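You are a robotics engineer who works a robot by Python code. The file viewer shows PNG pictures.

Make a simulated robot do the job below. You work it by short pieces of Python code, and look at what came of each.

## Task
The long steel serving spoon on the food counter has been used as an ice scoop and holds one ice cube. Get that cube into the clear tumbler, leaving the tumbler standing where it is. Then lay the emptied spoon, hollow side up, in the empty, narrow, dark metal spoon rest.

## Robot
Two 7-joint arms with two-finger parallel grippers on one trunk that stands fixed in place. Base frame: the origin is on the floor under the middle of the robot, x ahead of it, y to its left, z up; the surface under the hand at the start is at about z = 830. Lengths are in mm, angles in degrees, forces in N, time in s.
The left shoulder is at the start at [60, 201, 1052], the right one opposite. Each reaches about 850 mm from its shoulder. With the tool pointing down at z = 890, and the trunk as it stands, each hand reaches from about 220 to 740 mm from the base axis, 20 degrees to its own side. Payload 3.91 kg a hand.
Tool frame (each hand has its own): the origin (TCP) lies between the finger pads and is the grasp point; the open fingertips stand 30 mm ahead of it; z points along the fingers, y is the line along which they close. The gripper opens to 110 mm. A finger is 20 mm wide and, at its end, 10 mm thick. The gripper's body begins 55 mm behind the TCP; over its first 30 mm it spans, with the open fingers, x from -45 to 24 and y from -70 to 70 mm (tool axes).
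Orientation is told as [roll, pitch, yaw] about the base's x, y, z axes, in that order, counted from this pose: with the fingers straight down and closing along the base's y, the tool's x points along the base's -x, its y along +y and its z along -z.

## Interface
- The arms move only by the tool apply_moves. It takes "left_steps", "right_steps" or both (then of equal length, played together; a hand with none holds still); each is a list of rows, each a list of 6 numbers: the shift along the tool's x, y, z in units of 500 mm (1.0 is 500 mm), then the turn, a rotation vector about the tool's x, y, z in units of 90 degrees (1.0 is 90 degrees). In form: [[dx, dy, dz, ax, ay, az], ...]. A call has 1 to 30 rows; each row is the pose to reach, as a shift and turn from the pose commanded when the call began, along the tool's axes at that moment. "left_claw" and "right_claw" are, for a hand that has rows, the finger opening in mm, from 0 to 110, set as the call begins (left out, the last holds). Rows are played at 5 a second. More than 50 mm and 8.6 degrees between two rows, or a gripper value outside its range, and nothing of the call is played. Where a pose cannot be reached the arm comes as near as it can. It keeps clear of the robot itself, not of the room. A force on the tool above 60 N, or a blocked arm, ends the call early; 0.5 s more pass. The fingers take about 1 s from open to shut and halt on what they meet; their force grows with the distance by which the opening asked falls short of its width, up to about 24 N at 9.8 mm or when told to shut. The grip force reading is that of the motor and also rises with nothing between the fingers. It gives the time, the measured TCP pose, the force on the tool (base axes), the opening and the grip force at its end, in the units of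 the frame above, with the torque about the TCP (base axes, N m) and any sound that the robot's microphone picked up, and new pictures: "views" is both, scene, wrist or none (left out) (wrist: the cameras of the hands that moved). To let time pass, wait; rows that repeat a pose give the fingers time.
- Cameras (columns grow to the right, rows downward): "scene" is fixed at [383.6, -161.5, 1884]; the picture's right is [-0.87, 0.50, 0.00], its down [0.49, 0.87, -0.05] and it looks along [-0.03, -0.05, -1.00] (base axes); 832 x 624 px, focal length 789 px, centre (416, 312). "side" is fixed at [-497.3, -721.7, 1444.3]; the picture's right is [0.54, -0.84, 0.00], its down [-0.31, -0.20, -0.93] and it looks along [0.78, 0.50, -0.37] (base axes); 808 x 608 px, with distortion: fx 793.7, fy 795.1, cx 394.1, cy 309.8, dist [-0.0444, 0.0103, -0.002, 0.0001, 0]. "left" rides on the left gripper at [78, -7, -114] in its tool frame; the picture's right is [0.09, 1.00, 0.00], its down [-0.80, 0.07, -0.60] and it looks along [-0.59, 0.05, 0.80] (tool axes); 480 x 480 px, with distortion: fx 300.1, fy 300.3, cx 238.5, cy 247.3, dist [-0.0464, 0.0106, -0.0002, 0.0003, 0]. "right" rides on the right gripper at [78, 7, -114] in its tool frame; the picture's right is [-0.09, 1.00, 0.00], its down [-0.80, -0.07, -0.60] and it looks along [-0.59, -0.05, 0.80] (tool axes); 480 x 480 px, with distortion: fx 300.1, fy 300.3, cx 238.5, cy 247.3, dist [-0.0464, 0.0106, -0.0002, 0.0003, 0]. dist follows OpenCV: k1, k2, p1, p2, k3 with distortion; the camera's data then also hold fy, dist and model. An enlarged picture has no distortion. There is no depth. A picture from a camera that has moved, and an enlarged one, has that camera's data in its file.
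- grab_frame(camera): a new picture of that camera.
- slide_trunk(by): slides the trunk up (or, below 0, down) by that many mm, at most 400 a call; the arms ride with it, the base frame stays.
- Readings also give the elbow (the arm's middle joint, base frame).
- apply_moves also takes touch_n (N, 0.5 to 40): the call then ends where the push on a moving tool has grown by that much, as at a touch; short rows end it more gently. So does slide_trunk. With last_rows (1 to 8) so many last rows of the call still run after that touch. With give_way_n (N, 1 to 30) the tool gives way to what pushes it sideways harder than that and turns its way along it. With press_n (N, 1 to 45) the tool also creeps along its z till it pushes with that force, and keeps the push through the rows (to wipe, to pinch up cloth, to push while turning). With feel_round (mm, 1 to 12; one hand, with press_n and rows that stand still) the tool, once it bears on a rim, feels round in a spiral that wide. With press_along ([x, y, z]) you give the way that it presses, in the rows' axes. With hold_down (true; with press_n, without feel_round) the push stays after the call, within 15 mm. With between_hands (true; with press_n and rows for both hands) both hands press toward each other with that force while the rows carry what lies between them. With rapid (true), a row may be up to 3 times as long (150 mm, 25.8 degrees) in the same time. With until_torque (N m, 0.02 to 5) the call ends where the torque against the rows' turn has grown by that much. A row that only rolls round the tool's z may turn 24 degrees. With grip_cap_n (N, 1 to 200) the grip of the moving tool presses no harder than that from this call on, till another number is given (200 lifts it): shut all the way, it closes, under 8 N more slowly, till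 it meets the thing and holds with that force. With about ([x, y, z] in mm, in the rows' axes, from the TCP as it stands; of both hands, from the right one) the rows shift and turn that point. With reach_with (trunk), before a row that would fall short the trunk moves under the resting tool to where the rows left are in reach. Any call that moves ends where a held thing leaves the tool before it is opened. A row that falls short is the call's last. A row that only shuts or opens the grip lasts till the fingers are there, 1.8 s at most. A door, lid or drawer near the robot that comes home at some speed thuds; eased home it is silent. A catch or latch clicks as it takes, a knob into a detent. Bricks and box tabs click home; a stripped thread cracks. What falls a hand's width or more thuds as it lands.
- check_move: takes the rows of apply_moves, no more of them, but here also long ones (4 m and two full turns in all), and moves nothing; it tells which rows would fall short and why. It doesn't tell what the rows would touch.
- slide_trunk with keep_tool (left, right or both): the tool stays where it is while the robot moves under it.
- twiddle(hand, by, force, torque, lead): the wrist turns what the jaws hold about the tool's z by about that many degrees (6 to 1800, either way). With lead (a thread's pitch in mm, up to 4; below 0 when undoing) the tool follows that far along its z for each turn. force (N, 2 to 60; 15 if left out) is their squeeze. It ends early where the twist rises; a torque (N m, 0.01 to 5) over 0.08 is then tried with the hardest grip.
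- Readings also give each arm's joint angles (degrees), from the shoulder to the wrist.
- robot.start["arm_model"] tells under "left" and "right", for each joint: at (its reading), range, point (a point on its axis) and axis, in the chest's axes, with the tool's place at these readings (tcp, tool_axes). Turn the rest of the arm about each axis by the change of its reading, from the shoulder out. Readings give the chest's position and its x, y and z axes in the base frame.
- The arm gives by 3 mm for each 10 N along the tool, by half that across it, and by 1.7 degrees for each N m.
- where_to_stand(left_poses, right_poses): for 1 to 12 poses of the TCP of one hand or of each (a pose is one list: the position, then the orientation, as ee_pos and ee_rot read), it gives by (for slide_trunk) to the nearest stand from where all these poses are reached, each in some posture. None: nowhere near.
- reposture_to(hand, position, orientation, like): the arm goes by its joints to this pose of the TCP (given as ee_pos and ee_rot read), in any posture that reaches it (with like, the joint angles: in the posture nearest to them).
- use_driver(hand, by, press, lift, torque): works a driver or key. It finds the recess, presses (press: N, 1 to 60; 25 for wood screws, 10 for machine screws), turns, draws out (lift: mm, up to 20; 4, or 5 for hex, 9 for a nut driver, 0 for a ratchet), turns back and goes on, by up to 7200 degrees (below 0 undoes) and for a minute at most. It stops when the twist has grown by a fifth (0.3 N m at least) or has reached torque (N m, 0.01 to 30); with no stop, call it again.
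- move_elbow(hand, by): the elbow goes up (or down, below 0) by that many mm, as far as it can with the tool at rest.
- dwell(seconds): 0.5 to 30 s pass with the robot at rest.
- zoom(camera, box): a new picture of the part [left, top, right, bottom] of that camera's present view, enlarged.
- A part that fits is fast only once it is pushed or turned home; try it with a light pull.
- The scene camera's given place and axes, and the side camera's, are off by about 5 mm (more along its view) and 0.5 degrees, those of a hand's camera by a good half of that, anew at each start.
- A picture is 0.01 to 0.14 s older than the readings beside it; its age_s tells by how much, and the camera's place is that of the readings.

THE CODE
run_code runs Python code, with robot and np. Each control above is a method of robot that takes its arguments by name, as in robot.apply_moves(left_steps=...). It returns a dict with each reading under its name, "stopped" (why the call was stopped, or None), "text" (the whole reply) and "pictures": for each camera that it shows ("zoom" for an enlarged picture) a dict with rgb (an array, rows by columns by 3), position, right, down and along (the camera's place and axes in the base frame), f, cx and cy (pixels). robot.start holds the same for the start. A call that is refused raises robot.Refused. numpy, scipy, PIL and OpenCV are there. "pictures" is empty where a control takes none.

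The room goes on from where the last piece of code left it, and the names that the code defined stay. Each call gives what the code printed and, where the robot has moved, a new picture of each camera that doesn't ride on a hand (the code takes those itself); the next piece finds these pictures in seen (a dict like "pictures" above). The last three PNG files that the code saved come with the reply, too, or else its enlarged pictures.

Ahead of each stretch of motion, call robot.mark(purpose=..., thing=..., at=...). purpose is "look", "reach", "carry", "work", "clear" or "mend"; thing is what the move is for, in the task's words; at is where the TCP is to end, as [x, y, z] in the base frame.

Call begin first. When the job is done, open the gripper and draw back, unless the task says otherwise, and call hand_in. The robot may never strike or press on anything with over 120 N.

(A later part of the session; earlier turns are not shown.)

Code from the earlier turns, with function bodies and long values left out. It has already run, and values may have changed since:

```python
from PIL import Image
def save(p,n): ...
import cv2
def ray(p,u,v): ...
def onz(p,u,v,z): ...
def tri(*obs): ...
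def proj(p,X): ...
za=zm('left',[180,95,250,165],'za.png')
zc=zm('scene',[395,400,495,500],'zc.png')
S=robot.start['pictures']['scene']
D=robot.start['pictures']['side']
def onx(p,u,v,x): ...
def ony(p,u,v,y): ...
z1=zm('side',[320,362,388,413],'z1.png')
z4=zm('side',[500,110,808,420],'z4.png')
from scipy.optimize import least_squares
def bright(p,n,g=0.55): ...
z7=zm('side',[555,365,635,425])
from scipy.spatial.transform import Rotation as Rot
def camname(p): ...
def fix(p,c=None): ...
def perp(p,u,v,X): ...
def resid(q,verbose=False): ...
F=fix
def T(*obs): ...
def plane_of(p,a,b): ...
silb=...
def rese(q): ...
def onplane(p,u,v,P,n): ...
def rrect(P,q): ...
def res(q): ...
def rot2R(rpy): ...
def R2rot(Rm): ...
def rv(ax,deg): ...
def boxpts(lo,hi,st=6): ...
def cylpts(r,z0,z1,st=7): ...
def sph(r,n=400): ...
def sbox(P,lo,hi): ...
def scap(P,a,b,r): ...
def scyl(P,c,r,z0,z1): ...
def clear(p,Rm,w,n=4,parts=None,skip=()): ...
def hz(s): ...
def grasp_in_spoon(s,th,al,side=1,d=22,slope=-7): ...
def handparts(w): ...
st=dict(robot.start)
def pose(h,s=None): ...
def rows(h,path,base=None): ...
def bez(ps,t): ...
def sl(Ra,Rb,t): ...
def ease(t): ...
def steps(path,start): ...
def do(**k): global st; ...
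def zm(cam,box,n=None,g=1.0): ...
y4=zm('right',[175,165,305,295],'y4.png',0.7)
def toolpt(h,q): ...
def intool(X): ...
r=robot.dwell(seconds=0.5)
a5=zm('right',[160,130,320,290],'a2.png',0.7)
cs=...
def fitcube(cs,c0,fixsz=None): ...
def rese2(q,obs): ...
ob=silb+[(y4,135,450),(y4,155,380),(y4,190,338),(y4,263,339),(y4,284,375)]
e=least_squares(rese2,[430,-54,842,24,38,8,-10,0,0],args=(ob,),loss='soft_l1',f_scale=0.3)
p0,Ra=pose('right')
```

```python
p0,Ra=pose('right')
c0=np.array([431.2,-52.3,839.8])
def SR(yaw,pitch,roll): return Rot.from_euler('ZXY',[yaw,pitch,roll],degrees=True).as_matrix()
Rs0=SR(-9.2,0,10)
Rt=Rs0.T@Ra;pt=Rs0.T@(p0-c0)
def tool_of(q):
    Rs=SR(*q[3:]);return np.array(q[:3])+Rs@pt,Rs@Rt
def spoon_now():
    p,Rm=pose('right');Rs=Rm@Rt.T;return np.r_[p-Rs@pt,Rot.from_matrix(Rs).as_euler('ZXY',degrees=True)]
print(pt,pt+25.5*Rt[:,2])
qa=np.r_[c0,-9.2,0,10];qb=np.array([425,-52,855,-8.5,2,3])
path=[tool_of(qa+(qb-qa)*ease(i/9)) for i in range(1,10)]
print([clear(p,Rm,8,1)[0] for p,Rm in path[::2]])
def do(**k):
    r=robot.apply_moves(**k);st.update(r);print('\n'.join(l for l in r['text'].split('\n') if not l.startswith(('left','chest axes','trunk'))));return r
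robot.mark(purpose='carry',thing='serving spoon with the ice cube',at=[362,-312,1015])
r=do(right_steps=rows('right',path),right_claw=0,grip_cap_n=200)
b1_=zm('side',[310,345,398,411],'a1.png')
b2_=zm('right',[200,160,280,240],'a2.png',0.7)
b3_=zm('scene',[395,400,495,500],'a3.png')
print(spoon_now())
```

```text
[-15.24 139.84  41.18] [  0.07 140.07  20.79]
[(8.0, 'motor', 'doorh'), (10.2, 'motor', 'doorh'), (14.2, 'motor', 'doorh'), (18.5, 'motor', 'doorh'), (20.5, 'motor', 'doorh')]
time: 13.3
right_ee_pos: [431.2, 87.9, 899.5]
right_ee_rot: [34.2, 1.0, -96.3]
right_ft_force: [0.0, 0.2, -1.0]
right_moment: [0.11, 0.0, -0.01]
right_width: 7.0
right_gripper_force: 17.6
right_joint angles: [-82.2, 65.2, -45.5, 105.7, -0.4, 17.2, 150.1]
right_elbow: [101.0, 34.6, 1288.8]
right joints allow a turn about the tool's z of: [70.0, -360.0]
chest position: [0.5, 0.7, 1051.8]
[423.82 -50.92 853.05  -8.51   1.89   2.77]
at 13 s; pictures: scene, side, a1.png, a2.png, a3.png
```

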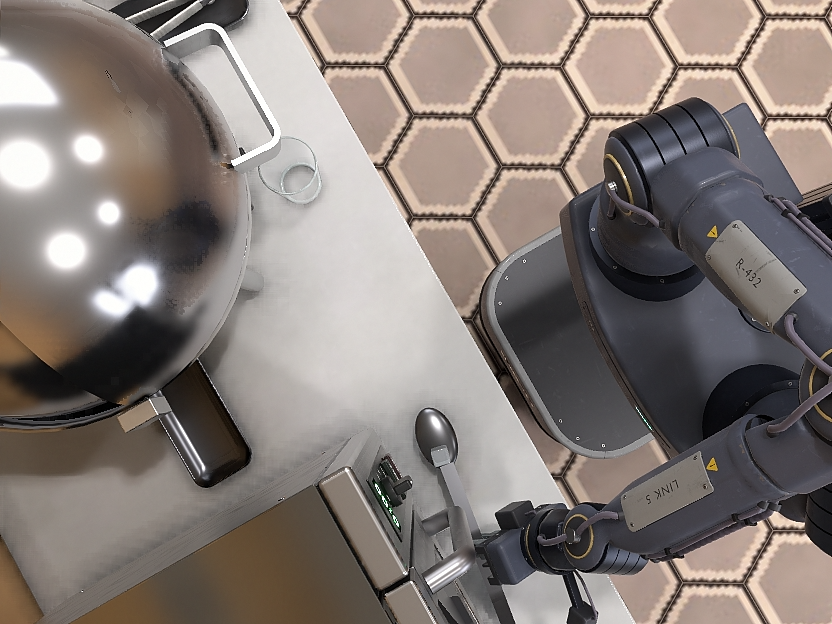

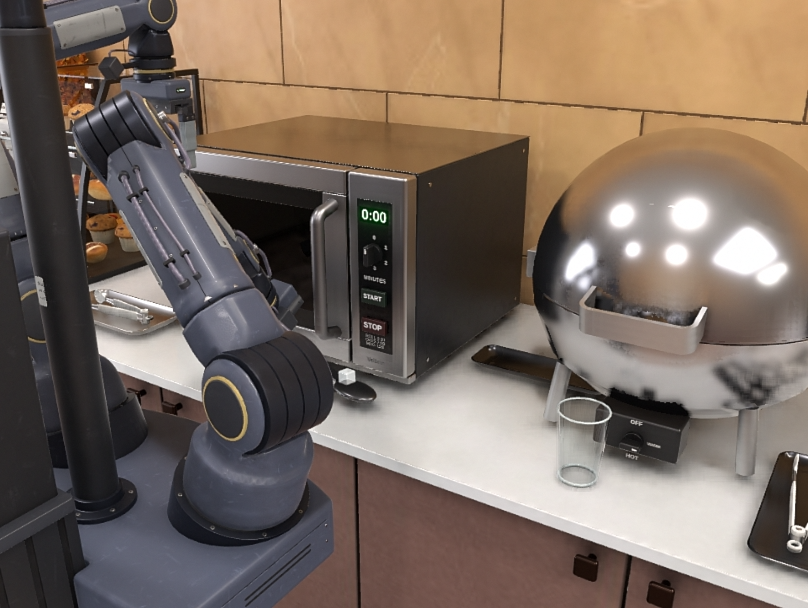

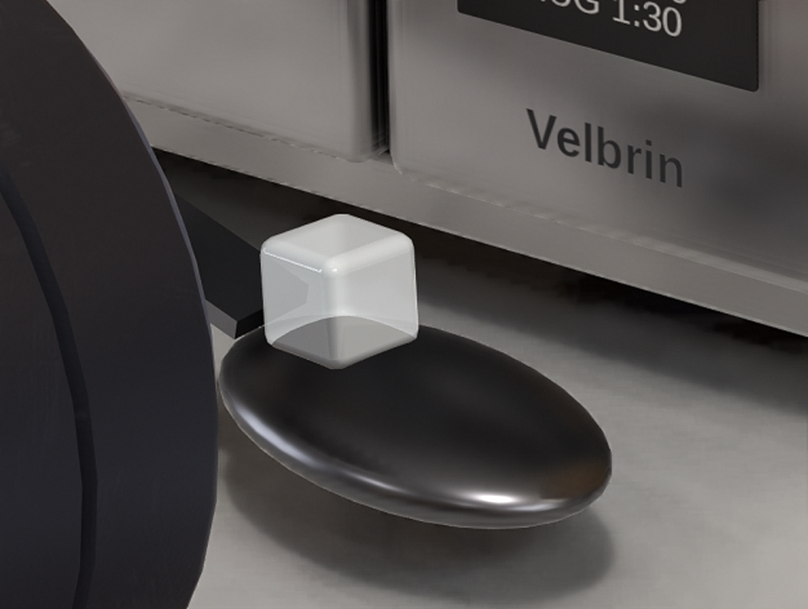

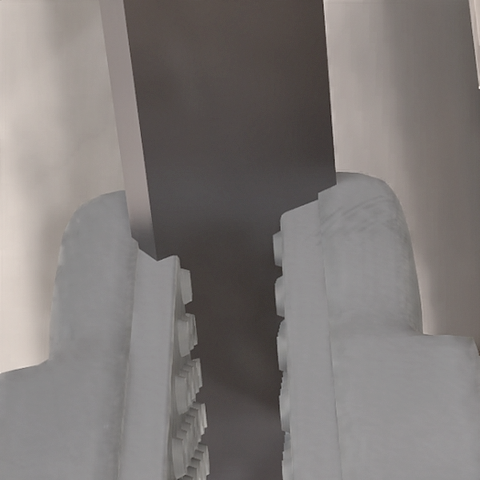

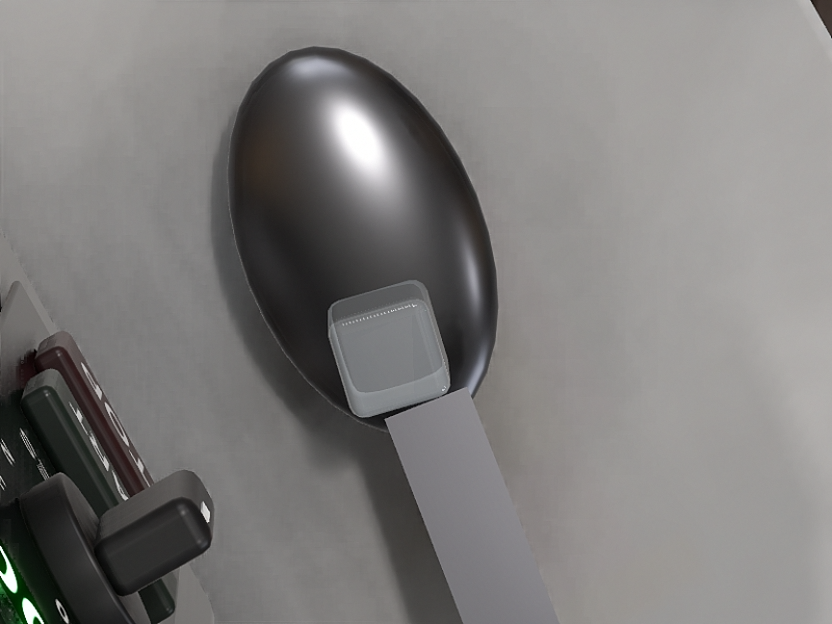

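```python
AM=robot.start['arm_model']['right']
def fk(q,chest=None):
    ch=np.array(st['chest position']) if chest is None else chest
    Rm=np.eye(3);t=np.zeros(3);P=[];A=[]
    for i in range(7):
        a=np.array(AM['axis'][i]);p=np.array(AM['point'][i]);P.append(Rm@p+t+ch);A.append(Rm@a)
        Ri=rv(a,q[i]-AM['at'][i]);t=t+Rm@(p-Ri@p);Rm=Rm@Ri
    return Rm@np.array(AM['tcp'])+t+ch,Rm@np.array(AM['tool_axes']).T,np.array(P),np.array(A)
def ik(q,p,Rm):
    q=np.array(q,float);lo,hi=np.array(AM['range']).T
    for _ in range(40):
        p1,R1,P,A=fk(q);e=np.r_[(p-p1)/1000,Rot.from_matrix(Rm@R1.T).as_rotvec()]
        if np.linalg.norm(e)<1e-4: break
        J=np.r_[np.cross(A,(p1-P)/1000).T,A.T]
        q=np.clip(q+0.5*np.degrees(J.T@np.linalg.solve(J@J.T+1e-5*np.eye(6),e)),lo,hi)
    p1,R1,P,A=fk(q);J=np.r_[np.cross(A,(p1-P)/1000).T,A.T]
    return q,P[3],np.linalg.svd(J)[1][-1]
print(fk(st['right_joint angles'])[0],st['right_ee_pos'])
q=[-69.5, 61.9, -34.2, 99.6, -13.8, 24.3, 156.1]
for p,Rm in path: q,el,sv=ik(q,p,Rm)
print('replay',q,el,sv)
qa=spoon_now()
qe=np.array([372,-446,958,-7,4,2.])
def carry(t):
    return np.r_[bez([qa[:3],[375,-70,885],[372,-250,985],qe[:3]],t),qa[3:]+(qe[3:]-qa[3:])*t]
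# spoon points in its own frame
ell=sph(1,300)*[25.3,41.5,9.5]
hs=np.arange(35,257,4.);hzz=np.interp(hs,[35,126,207,256],[9.5,26,18.5,-7])
SP={'bowl':ell,'handle':np.array([[x,y,z+dz] for y,z in zip(np.r_[hs,256],np.r_[hzz,-7]) for x in(-9.5,0,9.5) for dz in(-2,2)])}
HP=handparts(8)
def clr(q,n=2,skip=()):
    p,Rm=tool_of(q);return sorted(clear(p,Rm,8,n,HP,skip)+clear(np.array(q[:3]),SR(*q[3:]),0,n,SP,skip))[:n]
q=st['right_joint angles']
for i in range(1,31):
    s_=carry(ease(i/30));q,el,sv=ik(q,*tool_of(s_))
    if i%2==0: print(s_[:3].round(),q.round(),el.round(),round(sv,3),clr(s_))
for ro in range(10,70,10):
    s_=qe+[0,0,ro*0.15,0,0,ro];q,el,sv=ik(q,*tool_of(s_));print(ro,q.round(),el.round(),round(sv,3),clr(s_,3))
pathC=[tool_of(carry(ease(i/30))) for i in range(1,31)]
print(robot.check_move(right_steps=rows('right',pathC[1::2]+[tool_of(qe+[0,0,ro*.15,0,0,ro]) for ro in range(10,70,10)]))['text'])
```

```text
[429.76  89.02 901.73] [431.2, 87.9, 899.5]
replay [-78.54  62.46 -41.12 105.55 -14.68  17.74 161.6 ] [ 118.19   22.61 1299.59] 0.18837828990900995
[422. -52. 854.] [-82.  65. -45. 106.  -0.  17. 150.] [ 101.   37. 1290.] 0.199 [(14.7, 'bowl', 'counter'), (16.1, 'handle', 'mw')]
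[417. -55. 858.] [-83.  64. -46. 107.  -1.  17. 150.] [  96.   33. 1294.] 0.2 [(18.6, 'bowl', 'counter'), (21.3, 'handle', 'mw')]
[410. -62. 865.] [-84.  62. -47. 110.  -1.  17. 150.] [  89.   26. 1301.] 0.202 [(18.0, 'rail', 'doorh'), (20.2, 'body', 'doorh')]
[402. -75. 875.] [-86.  60. -48. 113.  -2.  16. 149.] [  80.   15. 1312.] 0.204 [(11.1, 'rail', 'doorh'), (12.6, 'handle', 'doorh')]
[394. -96. 888.] [-87.  56. -50. 117.  -3.  15. 148.] [  72.   -3. 1327.] 0.206 [(2.2, 'finger', 'doorh'), (5.8, 'handle', 'doorh')]
[ 387. -125.  904.] [-89.  50. -53. 122.  -5.  14. 146.] [  65.  -29. 1343.] 0.189 [(5.9, 'finger', 'doorh'), (8.6, 'handle', 'doorh')]
[ 382. -161.  920.] [-90.  44. -58. 127.  -8.  13. 143.] [  58.  -61. 1360.] 0.16 [(9.7, 'handle', 'doorh'), (35.5, 'finger', 'doorh')]
[ 378. -204.  935.] [-92.  37. -66. 131. -12.  13. 139.] [  51. -101. 1375.] 0.127 [(9.3, 'handle', 'doorh'), (45.5, 'handle', 'knob')]
[ 375. -251.  948.] [-95.  29. -75. 135. -18.  13. 134.] [  44. -146. 1386.] 0.092 [(21.3, 'handle', 'doorh'), (43.2, 'handle', 'knob')]
[ 373. -299.  957.] [-100.   21.  -89.  137.  -24.   13.  129.] [  36. -194. 1389.] 0.061 [(42.5, 'handle', 'knob'), (64.6, 'handle', 'doorh')]
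[ 373. -345.  962.] [-111.   15. -108.  137.  -28.   15.  122.] [  27. -236. 1387.] 0.039 [(31.3, 'bowl', 'tumbler'), (47.3, 'handle', 'knob')]
[ 372. -386.  963.] [-125.   12. -130.  137.  -25.   15.  108.] [  20. -261. 1382.] 0.038 [(18.3, 'bowl', 'tumbler'), (58.6, 'handle', 'tumbler')]
[ 372. -418.  961.] [-129.   11. -142.  135.  -12.   15.   89.] [  19. -268. 1381.] 0.045 [(15.4, 'bowl', 'tumbler'), (38.7, 'handle', 'tumbler')]
[ 372. -439.  959.] [-129.   10. -147.  134.   -3.   15.   75.] [  22. -271. 1381.] 0.05 [(13.7, 'bowl', 'tumbler'), (32.6, 'handle', 'tumbler')]
[ 372. -446.  958.] [-127.   10. -147.  134.    2.   15.   69.] [  24. -270. 1381.] 0.052 [(13.1, 'bowl', 'tumbler'), (31.6, 'handle', 'tumbler')]
10 [-118.    6. -135.  125.  -11.   30.   83.] [  42. -286. 1379.] 0.062 [(12.7, 'bowl', 'tumbler'), (31.3, 'handle', 'tumbler'), (58.2, 'motor', 'lidh')]
20 [-118.   -2. -129.  117.  -22.   45.   94.] [  64. -326. 1366.] 0.081 [(12.0, 'bowl', 'tumbler'), (30.8, 'handle', 'tumbler'), (49.9, 'motor', 'lidh')]
30 [-123.  -11. -128.  108.  -28.   60.  101.] [  95. -366. 1344.] 0.118 [(10.8, 'bowl', 'tumbler'), (30.3, 'handle', 'tumbler'), (39.9, 'rail', 'dish')]
40 [-129.  -20. -129.  100.  -32.   75.  105.] [ 133. -394. 1319.] 0.151 [(9.5, 'bowl', 'tumbler'), (21.4, 'body', 'dish'), (23.8, 'rail', 'dish')]
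50 [-129.  -32. -121.   92.  -38.   90.  111.] [ 171. -429. 1275.] 0.158 [(0.9, 'body', 'dish'), (7.4, 'rail', 'dish'), (8.8, 'bowl', 'tumbler')]
60 [-129.  -44. -114.   83.  -44.  106.  117.] [ 208. -455. 1217.] 0.157 [(-17.6, 'body', 'dish'), (-14.1, 'wrist', 'dish'), (-5.2, 'rail', 'dish')]
every row is in reach
at 13 s; pictures: scene, side
```

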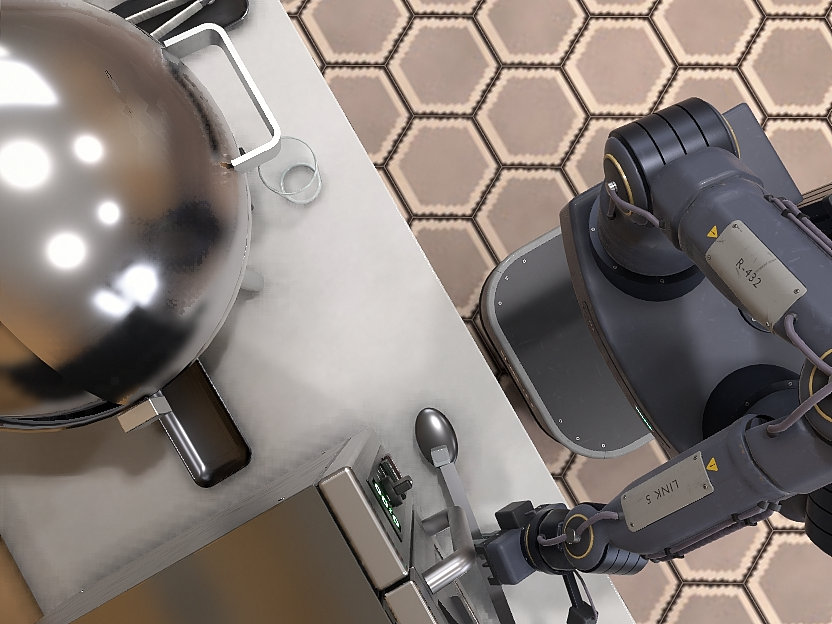

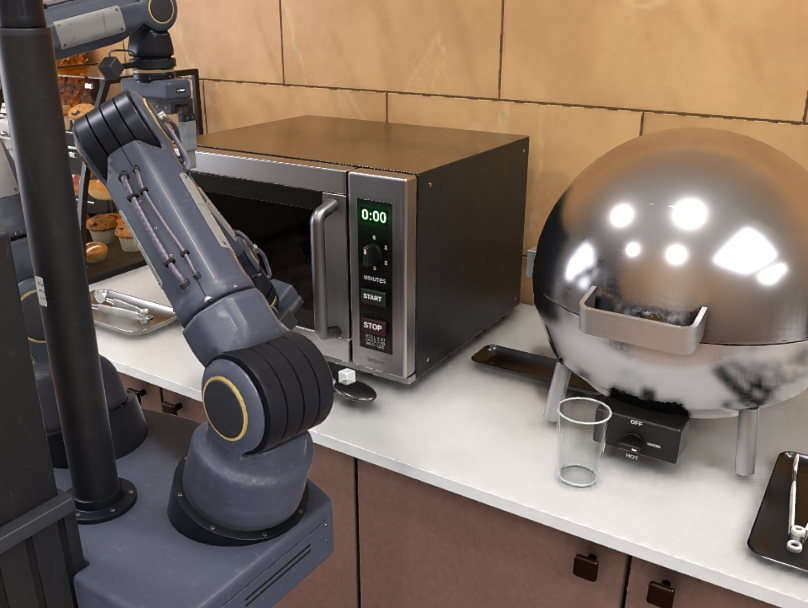

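```python
qa=spoon_now();qm=np.array([385,-250,965,-4,3,1.5])
def carry1(t): return np.r_[bez([qa[:3],[372,-55,875],[372,-130,935],qm[:3]],t),qa[3:]+(qm[3:]-qa[3:])*min(1,t*2)]
N=20;Q=[carry1(ease(i/N)) for i in range(1,N+1)]
print([clr(q,1)[0] for q in Q[1::2]])
path=[tool_of(q) for q in Q];print(steps(path,pose('right')))
assert min(clr(q,1)[0][0] for q in Q[3:])>15
robot.mark(purpose='carry',thing='serving spoon with the ice cube',at=[358,-310,1010])
r=do(right_steps=rows('right',path))
def look(X,n1='a1.png',n2='a3.png',w=45):
    u_,v_=proj(F(D),X);a=zm('side',[int(u_-w),int(v_-w*.75),int(u_+w),int(v_+w*.75)],n1)
    u_,v_=proj(F(S),X);b=zm('scene',[int(u_-w*1.5),int(v_-w*1.125),int(u_+w*1.5),int(v_+w*1.125)],n2);return a,b
s_=spoon_now();print(s_);c1,c2=look(s_[:3])
c3=zm('right',[200,160,280,240],'a2.png',0.7)
```

```text
[(15.4, 'bowl', 'counter'), (21.5, 'bowl', 'counter'), (22.6, 'handle', 'doorh'), (21.6, 'handle', 'doorh'), (23.8, 'finger', 'doorh'), (28.3, 'handle', 'doorh'), (24.8, 'handle', 'doorh'), (20.2, 'handle', 'doorh'), (19.0, 'handle', 'doorh'), (23.0, 'handle', 'doorh')]
(np.float64(20.7), np.float64(0.7))
time: 18.0
right_ee_pos: [382.1, -112.8, 1014.9]
right_ee_rot: [35.3, 2.0, -91.8]
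right_ft_force: [0.3, -0.8, -0.7]
right_moment: [0.07, 0.02, 0.04]
right_width: 7.0
right_gripper_force: 17.8
right_joint angles: [-100.1, 23.6, -78.7, 134.2, -26.6, 16.6, 137.7]
right_elbow: [38.5, -186.0, 1389.3]
right joints allow a turn about the tool's z of: [100.0, -340.0]
chest position: [0.9, 0.3, 1052.9]
[ 386.5  -250.98  966.2    -3.99    2.93    1.71]
at 18 s; pictures: scene, side, a1.png, a3.png, a2.png
```

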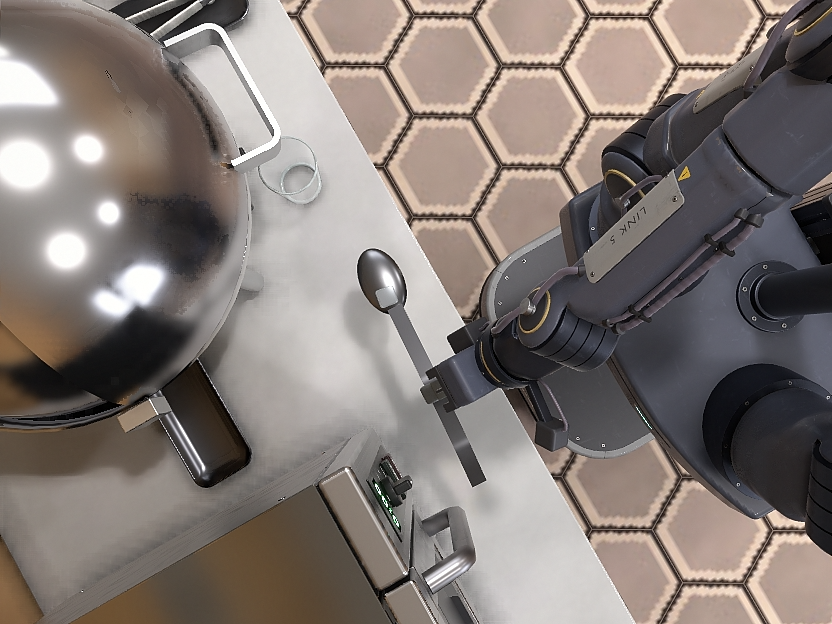

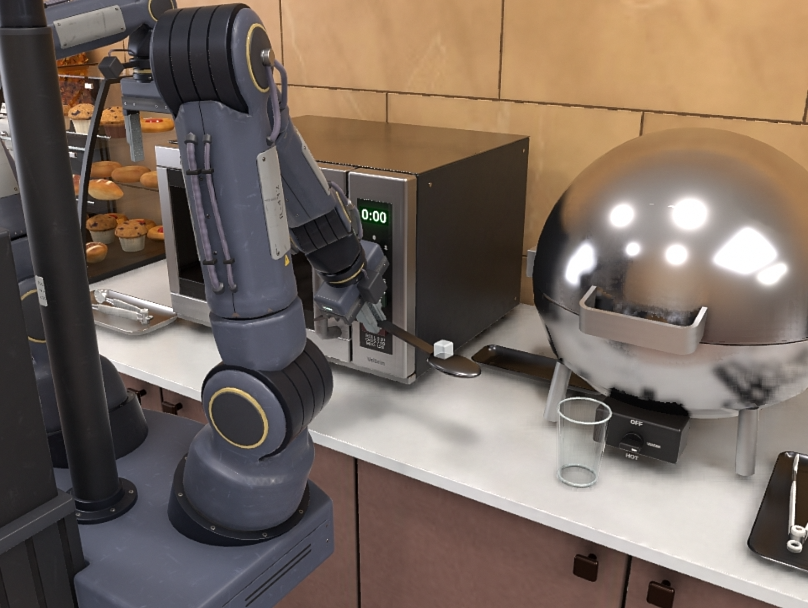

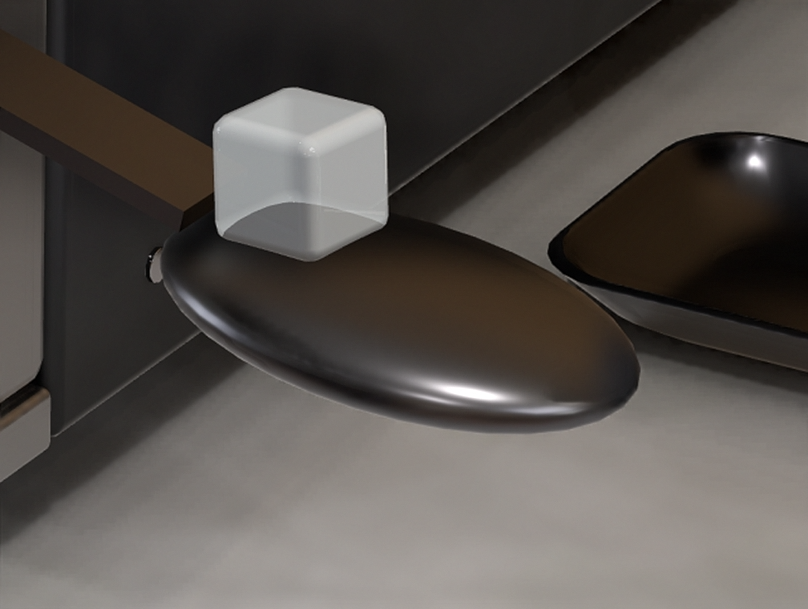

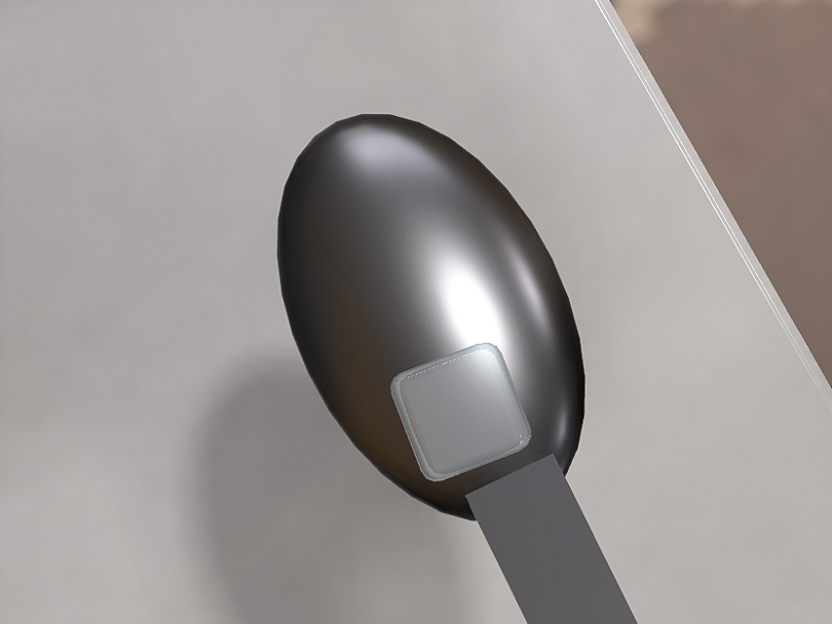

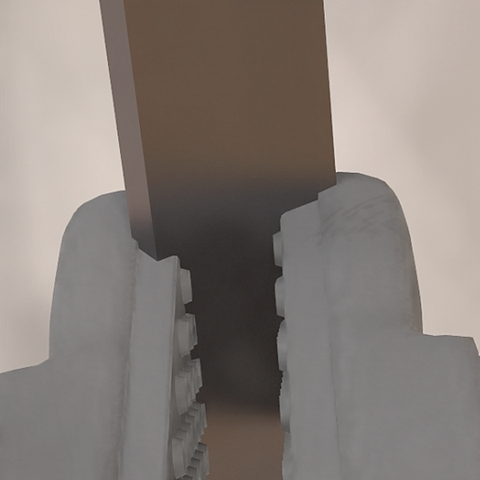

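```python
s_=spoon_now()
X,e=T((c1,301,174),(c2,461,412));B,e2=T((c1,400,317),(c2,431,317));print(X,e,B,e2,s_)
print('cube in spoon',SR(*s_[3:]).T@(X-s_[:3]),'bowl',SR(*s_[3:]).T@(B-s_[:3]))
TC=np.array([413.8,-430.1,934.5])
def pourq(ro):
    yaw=np.interp(ro,[2,15,50,60],[-18,-18,0,5]);pit=np.interp(ro,[2,15],[3,6])
    off=np.interp(ro,[2,15,45],[42,42,38])
    q=np.r_[TC+rv([0,0,1],yaw)@[-off,-18,0],yaw,pit,ro]
    P=ell@SR(*q[3:]).T+q[:3];m=np.linalg.norm(P[:,:2]-TC[:2],axis=1)<42
    q[2]+=936+7-P[m,2].min();return q
qa=s_;qe=pourq(2)
def carry2(t): return np.r_[bez([qa[:3],[378,-350,968],qe[:3]],t),qa[3:]+(qe[3:]-qa[3:])*t*t]
q=st['right_joint angles'];N=16
for i in range(1,N+1):
    s2=carry2(ease(i/N));q,el,sv=ik(q,*tool_of(s2))
    if i%2==0: print(s2.round(),q.round(),el.round(),round(sv,3),clr(s2))
for ro in range(10,61,10):
    s2=pourq(ro);q,el,sv=ik(q,*tool_of(s2));print(s2.round(),q.round(),el.round(),round(sv,3),clr(s2,3))
```

```text
[ 388.6 -230.6  983.7] [0.0, 0.0] [ 384.9 -250.4  965.7] [0.3, 0.3] [ 386.5  -250.98  966.2    -3.99    2.93    1.71]
cube in spoon [ 0.18 21.34 16.45] bowl [-1.62  0.44 -0.57]
[ 386. -259.  966.   -4.    3.    2.] [-99.  23. -79. 134. -28.  16. 137.] [  39. -186. 1390.] 0.074 [(28.9, 'handle', 'doorh'), (46.2, 'handle', 'knob')]
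[ 384. -282.  966.   -4.    3.    2.] [-101.   20.  -85.  136.  -30.   16.  135.] [  37. -203. 1391.] 0.06 [(45.5, 'handle', 'knob'), (47.6, 'handle', 'doorh')]
[ 381. -312.  966.   -5.    3.    2.] [-105.   17.  -94.  137.  -33.   15.  132.] [  35. -223. 1390.] 0.046 [(43.6, 'handle', 'knob'), (54.3, 'bowl', 'tumbler')]
[ 378. -346.  964.   -7.    3.    2.] [-108.   14. -104.  137.  -35.   15.  129.] [  34. -240. 1388.] 0.037 [(30.4, 'bowl', 'tumbler'), (42.1, 'handle', 'knob')]
[ 374. -379.  960.  -11.    3.    2.] [-107.   12. -110.  136.  -37.   14.  126.] [  38. -250. 1387.] 0.033 [(17.4, 'bowl', 'tumbler'), (59.5, 'handle', 'mw')]
[ 371. -408.  957.  -14.    3.    2.] [-102.   11. -110.  135.  -39.   13.  126.] [  47. -257. 1386.] 0.029 [(11.6, 'bowl', 'tumbler'), (37.7, 'handle', 'tumbler')]
[ 369. -427.  954.  -17.    3.    2.] [ -94.   10. -106.  133.  -41.   13.  128.] [  55. -262. 1386.] 0.027 [(8.4, 'bowl', 'tumbler'), (27.2, 'handle', 'tumbler')]
[ 368. -434.  952.  -18.    3.    2.] [ -91.    9. -103.  133.  -42.   13.  129.] [  58. -264. 1385.] 0.027 [(7.3, 'bowl', 'tumbler'), (25.2, 'handle', 'tumbler')]
[ 368. -434.  954.  -18.    5.   10.] [-100.    2. -109.  125.  -34.   27.  119.] [  57. -307. 1374.] 0.026 [(7.4, 'bowl', 'tumbler'), (26.4, 'handle', 'tumbler'), (63.5, 'motor', 'lidh')]
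[ 369. -436.  956.  -15.    6.   20.] [-103.   -7. -109.  117.  -32.   44.  113.] [  68. -353. 1355.] 0.052 [(7.3, 'bowl', 'tumbler'), (27.5, 'handle', 'tumbler'), (49.3, 'rail', 'dish')]
[ 371. -441.  959.  -10.    6.   30.] [-110.  -16. -111.  109.  -34.   60.  110.] [  90. -393. 1329.] 0.092 [(7.0, 'bowl', 'tumbler'), (28.0, 'handle', 'tumbler'), (37.9, 'rail', 'dish')]
[ 374. -445.  961.   -5.    6.   40.] [-117.  -23. -114.  102.  -36.   75.  107.] [ 121. -419. 1304.] 0.13 [(7.0, 'bowl', 'tumbler'), (26.9, 'body', 'dish'), (28.4, 'handle', 'tumbler')]
[ 376. -448.  964.    0.    6.   50.] [-125.  -30. -117.   95.  -37.   88.  104.] [ 155. -431. 1282.] 0.153 [(7.0, 'bowl', 'tumbler'), (16.0, 'body', 'dish'), (22.1, 'rail', 'dish')]
[ 378. -451.  966.    5.    6.   60.] [-129.  -37. -117.   90.  -41.  101.  103.] [ 188. -442. 1251.] 0.16 [(7.1, 'bowl', 'tumbler'), (9.2, 'body', 'dish'), (12.3, 'wrist', 'dish')]
at 18 s; pictures: none, as the robot has not moved
```

```python
pt=pt+np.array([1.0,0,0.5])
def pourq(ro):
    yaw=np.interp(ro,[2,12,50,60],[-14,-14,0,5]);pit=np.interp(ro,[2,12],[3,6])
    off=np.interp(ro,[2,15,45],[42,42,38])
    q=np.r_[TC+rv([0,0,1],yaw)@[-off,-20,0],yaw,pit,ro]
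    P=ell@SR(*q[3:]).T+q[:3];m=np.linalg.norm(P[:,:2]-TC[:2],axis=1)<42
    q[2]+=936+6-P[m,2].min();return q
qa=spoon_now();qe=pourq(2)
N=20;path=[tool_of(carry2(ease(i/N))) for i in range(1,N+1)]
t=robot.check_move(right_steps=rows('right',path+[tool_of(pourq(a)) for a in (10,20,30,40,50)]))['text'];print(t)
assert 'every row' in t
robot.mark(purpose='carry',thing='serving spoon with the ice cube',at=[float(v) for v in path[-1][0]])
r=do(right_steps=rows('right',path))
s_=spoon_now();print(s_,qe);d1,d2=look((s_[:3]+TC)/2,w=55)
```

```text
every row is in reach
time: 22.3
right_ee_pos: [387.8, -303.5, 999.9]
right_ee_rot: [35.3, 2.5, -101.7]
right_ft_force: [-0.7, 0.6, -1.5]
right_moment: [0.15, 0.01, 0.0]
right_width: 7.0
right_gripper_force: 17.2
right_joint angles: [-107.6, 8.8, -122.7, 134.3, -30.0, 11.2, 110.8]
right_elbow: [44.0, -270.0, 1383.2]
right joints allow a turn about the tool's z of: [160.0, -300.0]
chest position: [0.9, -0.2, 1052.7]
[ 367.49 -439.68  949.53  -13.89    3.43    1.73] [ 368.21 -439.35  951.22  -14.      3.      2.  ]
at 22 s; pictures: scene, side, a1.png, a3.png
```

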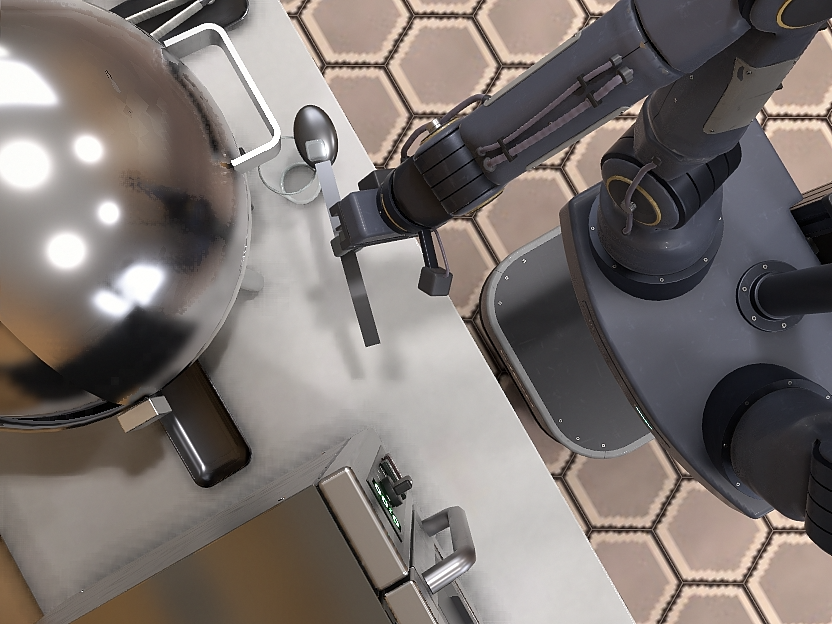

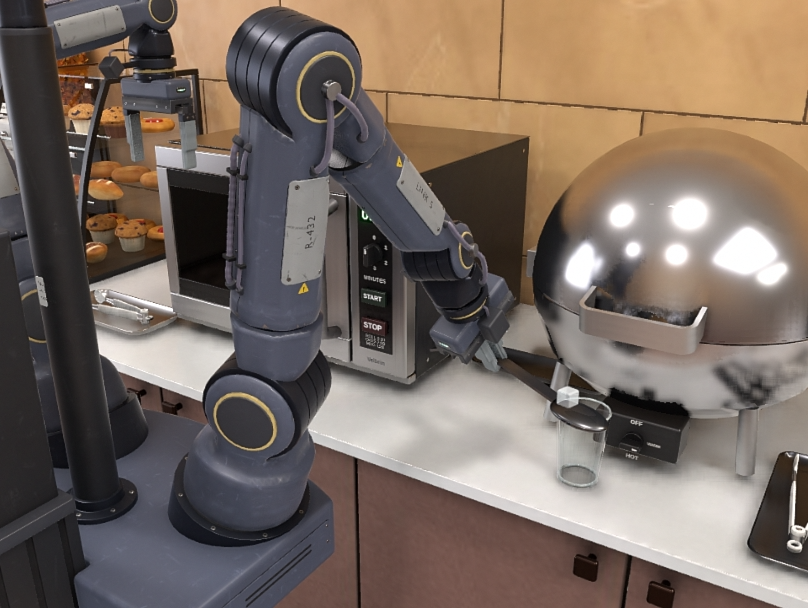

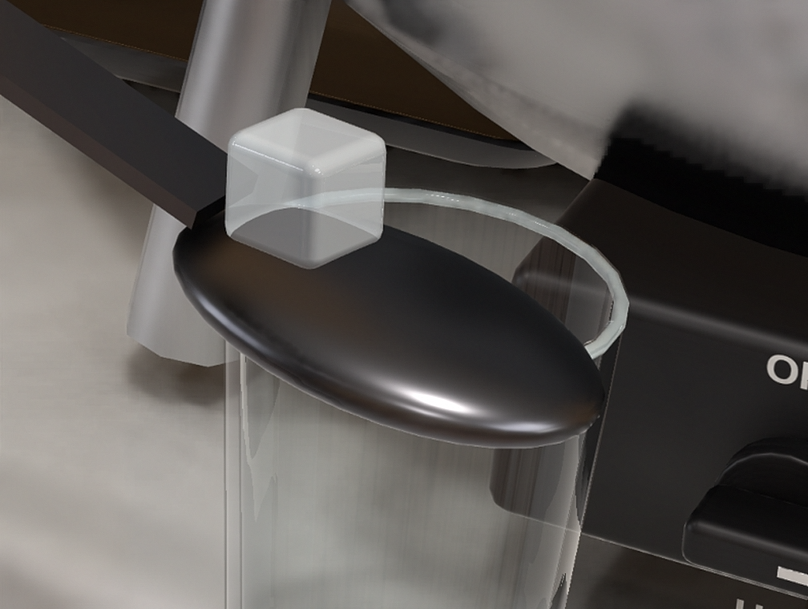

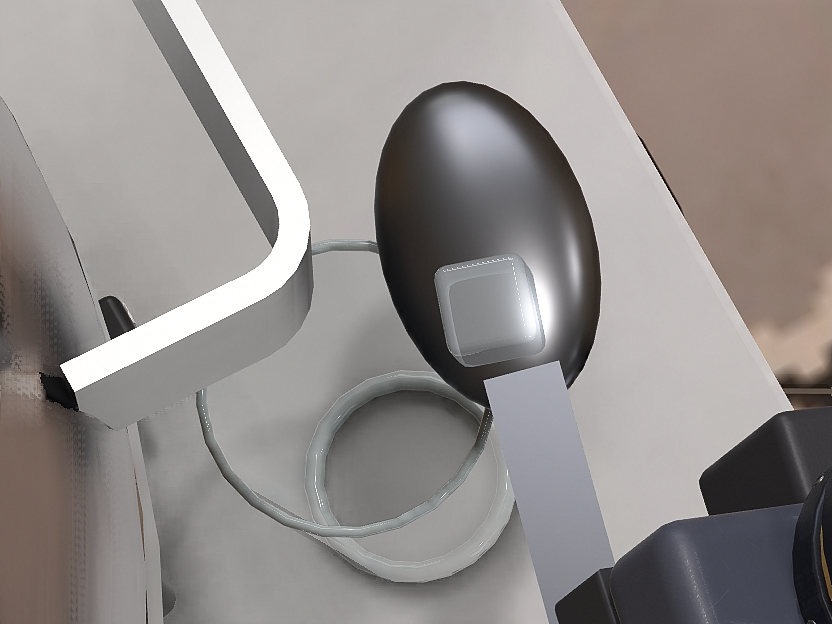

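```python
X,e=T((d1,305,188),(d2,490,311));B,e2=T((d1,390,328),(d2,488,246));print(X,e,B,e2,rv([0,0,1],14)@(X-TC),rv([0,0,1],14)@(B-TC))
import math
def sim(mu,roll0,rate=12):
    a,b,h=25.3*.86e-3,9.5*.86e-3,.01;m=.007;I=m*(2*h)**2/6;k=3000;c=3;dt=4e-5
    th=np.linspace(-0.5,np.pi*0.75,90);E=np.c_[a*np.cos(th),b*np.sin(th)]
    ph=-math.radians(roll0);x,z=-(b+h)*math.sin(ph),(b+h)*math.cos(ph);an=ph;vx=vz=w=0;t=0
    while t<0.9:
        ph=-math.radians(roll0+rate*t);cp,sp=math.cos(ph),math.sin(ph);ca,sa=math.cos(an),math.sin(an)
        rx=E[:,0]*cp-E[:,1]*sp-x;rz=E[:,0]*sp+E[:,1]*cp-z
        lx=rx*ca+rz*sa;lz=-rx*sa+rz*ca;pen=h-np.maximum(abs(lx),abs(lz));i=pen.argmax();fx=0;fz=-9.81*m;tq=0
        if pen[i]>0:
            nx,nz=((-np.sign(lx[i]),0) if abs(lx[i])>abs(lz[i]) else (0,-np.sign(lz[i])));nx,nz=nx*ca-nz*sa,nx*sa+nz*ca
            ux,uz=vx-w*rz[i],vz+w*rx[i];fn=max(0,k*pen[i]-c*(ux*nx+uz*nz));ut=-ux*nz+uz*nx;ft=max(-mu*fn,min(mu*fn,-30*ut))
            gx,gz=fn*nx-ft*nz,fn*nz+ft*nx;fx+=gx;fz+=gz;tq=rx[i]*gz-rz[i]*gx
        vx+=fx/m*dt;vz+=fz/m*dt;w+=tq/I*dt;x+=vx*dt;z+=vz*dt;an+=w*dt;t+=dt
        if z<-(0.016+0.00022*(roll0+rate*t)): return round(roll0+rate*t),round(x*1000,1),round(vx,2),round(vz,2)
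for mu,r0 in ((.22,11),(.35,16),(.5,21),(.7,28),(1.0,34)): print(mu,sim(mu,r0))
```

```text
[ 375.7 -419.6  968.1] [0.1, 0.1] [ 368.5 -438.9  949.5] [0.3, 0.3] [-39.51   0.97  33.6 ] [-41.83 -19.5   15.  ]
0.22 (14, np.float64(40.1), np.float64(0.27), np.float64(-0.76))
0.35 (19, np.float64(38.7), np.float64(0.25), np.float64(-0.75))
0.5 (24, np.float64(36.3), np.float64(0.22), np.float64(-0.76))
0.7 (31, np.float64(34.4), np.float64(0.2), np.float64(-0.77))
1.0 (36, np.float64(34.5), np.float64(0.18), np.float64(-0.83))
at 22 s; pictures: none, as the robot has not moved
```

```python
def pourq(ro):
    yaw=np.interp(ro,[2,12,50,60],[-14,-14,0,5]);pit=np.interp(ro,[2,12],[3.4,6])
    off=np.interp(ro,[2,15,45],[42,40,36])
    q=np.r_[TC+rv([0,0,1],yaw)@[-off,-22,0],yaw,pit,ro]
    P=ell@SR(*q[3:]).T+q[:3];m=np.linalg.norm(P[:,:2]-TC[:2],axis=1)<42
    q[2]+=936+7-P[m,2].min();return q
N=24;Q=[pourq(2+38*ease(i/N)) for i in range(1,N+1)];path=[tool_of(q) for q in Q]
print(steps(path,pose('right')),clr(Q[-1],3))
robot.mark(purpose='work',thing='tip the ice cube into the clear tumbler',at=[float(v) for v in path[-1][0]])
r=do(right_steps=rows('right',path))
s_=spoon_now();print(s_,Q[-1]);e1,e2=look(TC-[0,0,35],w=90)
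```

```text
(np.float64(3.5), np.float64(2.6)) [(7.0, 'bowl', 'tumbler'), (24.6, 'body', 'dish'), (27.2, 'rail', 'dish')]
time: 27.8
right_ee_pos: [399.9, -314.5, 1017.0]
right_ee_rot: [-3.0, 6.4, -91.6]
right_ft_force: [0.3, 0.0, -1.1]
right_moment: [0.02, -0.03, 0.01]
right_width: 7.0
right_gripper_force: 17.8
right_joint angles: [-115.4, -23.6, -111.5, 102.0, -36.6, 75.9, 106.0]
right_elbow: [116.7, -424.8, 1305.1]
right joints allow a turn about the tool's z of: [70.0, -300.0]
chest position: [1.9, 0.3, 1052.9]
heard: thud
[ 374.75 -448.11  962.11   -3.9     5.77   40.16] [ 375.8  -449.7   961.12   -3.68    6.     40.  ]
at 28 s; pictures: scene, side, a1.png, a3.png
```

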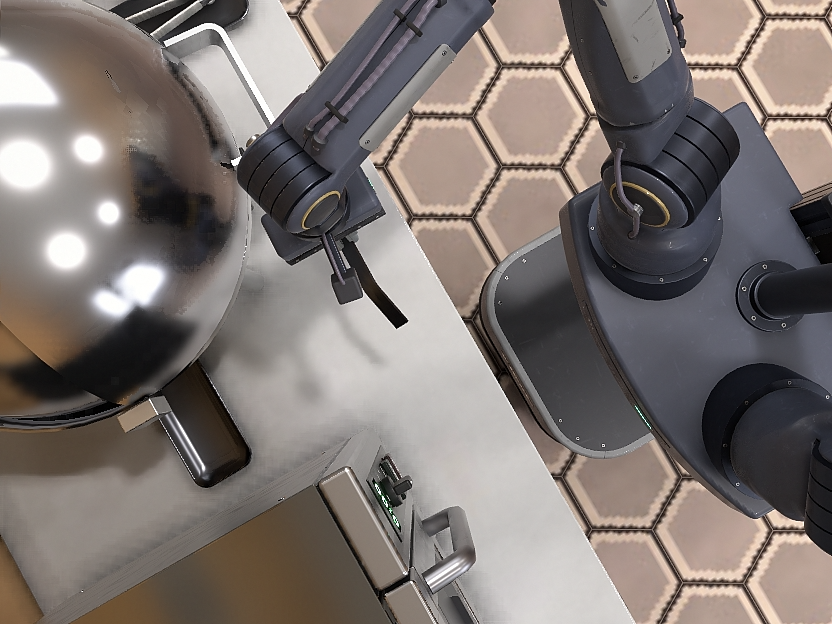

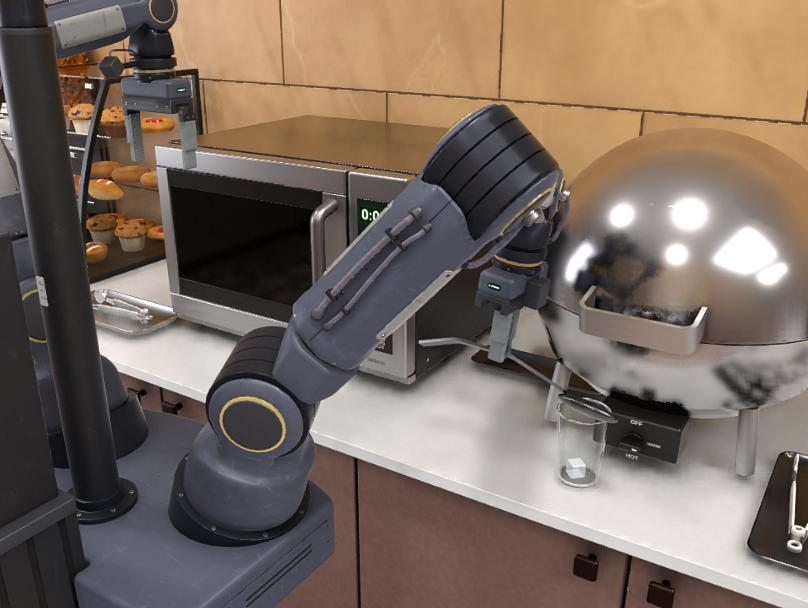

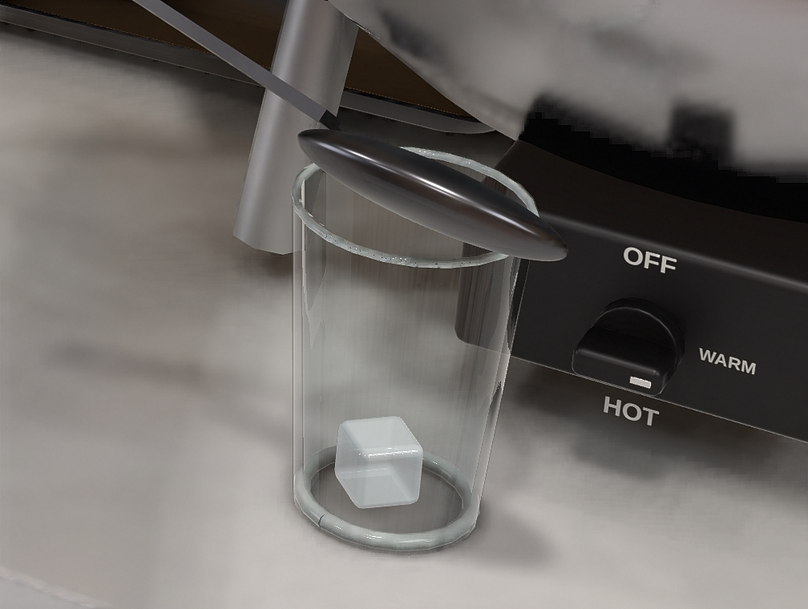

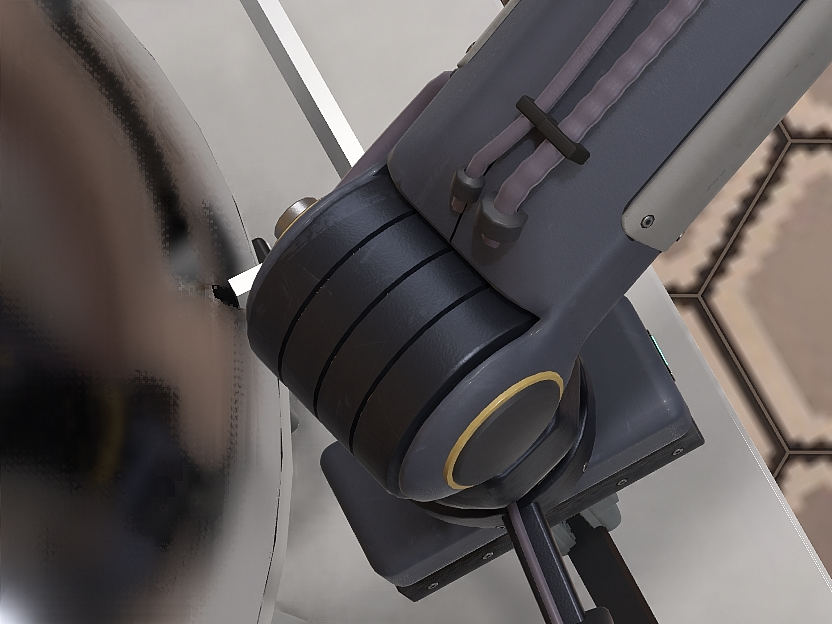

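```python
f1=zm('side',[405,290,635,460],'f1.png',0.8)
s_=spoon_now()
im=(255*(np.asarray(f1['rgb'])/255.)**0.8).astype('uint8').copy()
for P in np.r_[SP['handle'][::3],ell[::3]]@SR(*s_[3:]).T+s_[:3]:
    u_,v_=proj(F(f1),P);cv2.circle(im,(int(round(u_)),int(round(v_))),0,(255,0,0),-1)
Image.fromarray(im).save('f1.png')
f2=zm('side',[405,310,505,385],'f2.png',0.8)
f3=zm('side',[560,330,808,516],'f3.png',0.6)
```

```text
at 28 s; pictures: f1.png, f2.png, f3.png
```

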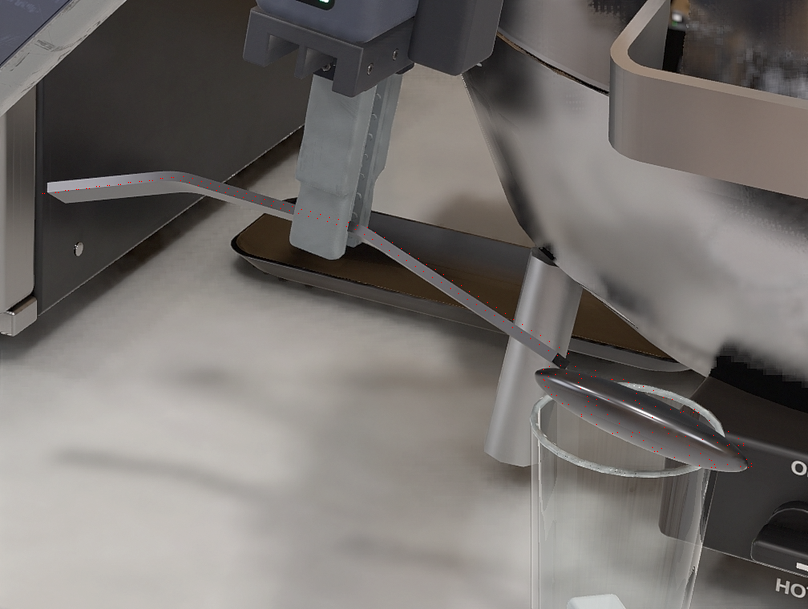

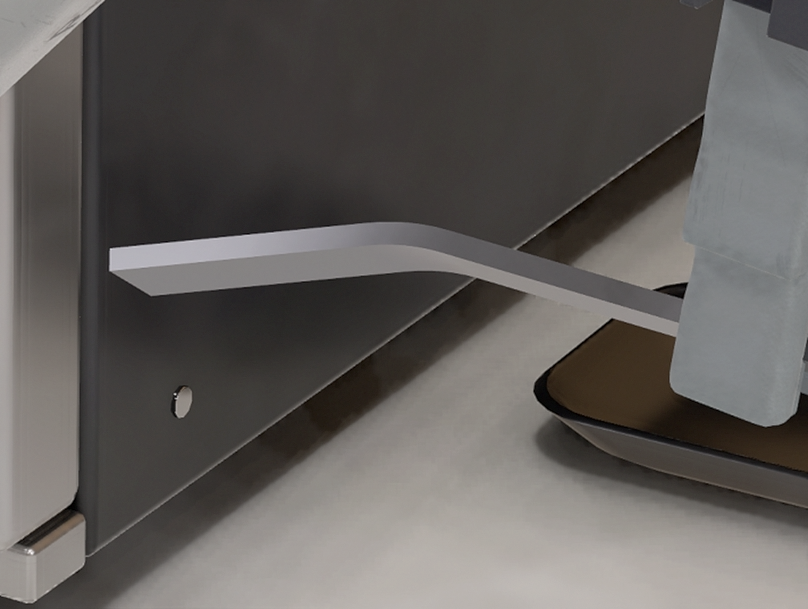

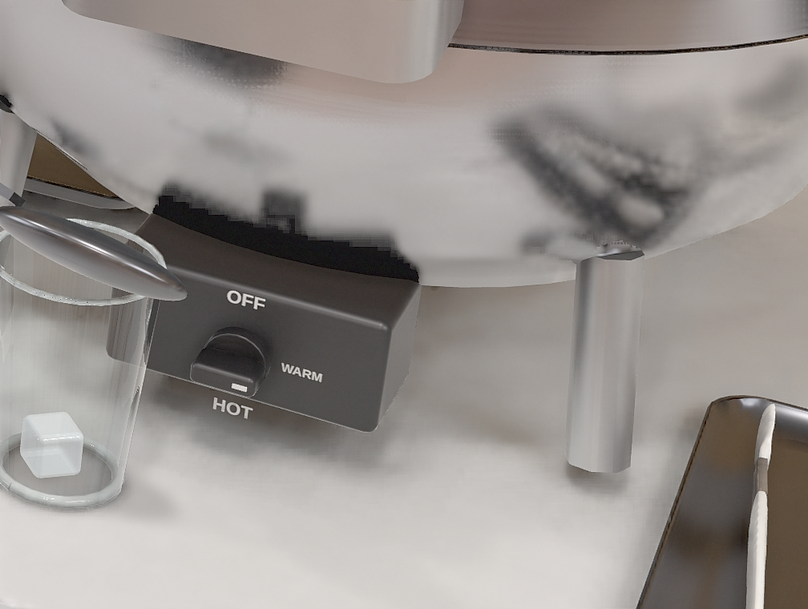

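```python
Rs=SR(*s_[3:])
def insp(p,u,v,x): return Rs.T@(onplane(F(p),u,v,s_[:3]+x*Rs[:,0],Rs[:,0])-s_[:3])
for q in [(109,249),(109,271),(385,222),(385,245),(430,227),(680,297)]: print(q,insp(f2,*q,-9.6))
print('far',insp(f2,153,296,9.6),'tip',insp(f1,747,464,0),'rear',insp(f1,535,377,0))
silr=[(z4,283,458),(z4,300,485),(z4,350,528),(z4,400,555),(f3,420,286),(f3,500,287),(f3,575,278),(f3,660,255),(f3,790,215),(z7,400,248)]
for rr in (100,110,120,130,140,150,160,170,180,190):
    zs_=[]
    for p,u_,v_ in silr:
        o,d=ray(F(p),u_,v_);t=np.arange(900,1700,.5);P=o+t[:,None]*d;rad=np.hypot(P[:,0]-661,P[:,1]+477);m=np.where(rad<=rr)[0]
        if len(m): zs_.append(P[m[0],2])
    print(rr,round(max(zs_),1) if zs_ else None, round(1054-np.sqrt(216**2-rr**2),1))
print('heater',[onz(F(f3),*q,904).round(1) for q in [(152,211),(420,284),(388,325)]],'leg',onz(F(f3),600,465,832),onz(F(f1),510,455,832))
```

```text
(109, 249) [ -9.6  255.87  -4.16]
(109, 271) [ -9.6  253.93  -7.75]
(385, 222) [ -9.6  209.87  18.14]
(385, 245) [ -9.6  207.95  14.43]
(430, 227) [ -9.6  201.75  20.19]
(680, 297) [ -9.6  154.34  24.58]
far [  9.6  254.36  -5.99] tip [  0.   -39.98  -1.66] rear [ 0.   42.36 -1.3 ]
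100 877.3 862.5
110 885.8 868.1
120 893.2 874.4
130 900.0 881.5
140 906.5 889.5
150 912.6 898.6
160 919.1 908.9
170 926.8 920.7
180 936.6 934.6
190 952.7 951.3
heater [array([ 529.8, -425. ,  904. ]), array([ 526.3, -544. ,  904. ]), array([ 483.8, -541.3,  904. ])] leg [ 543.1  -624.22  832.  ] [ 544.36 -336.7   832.  ]
at 28 s; pictures: none, as the robot has not moved
```

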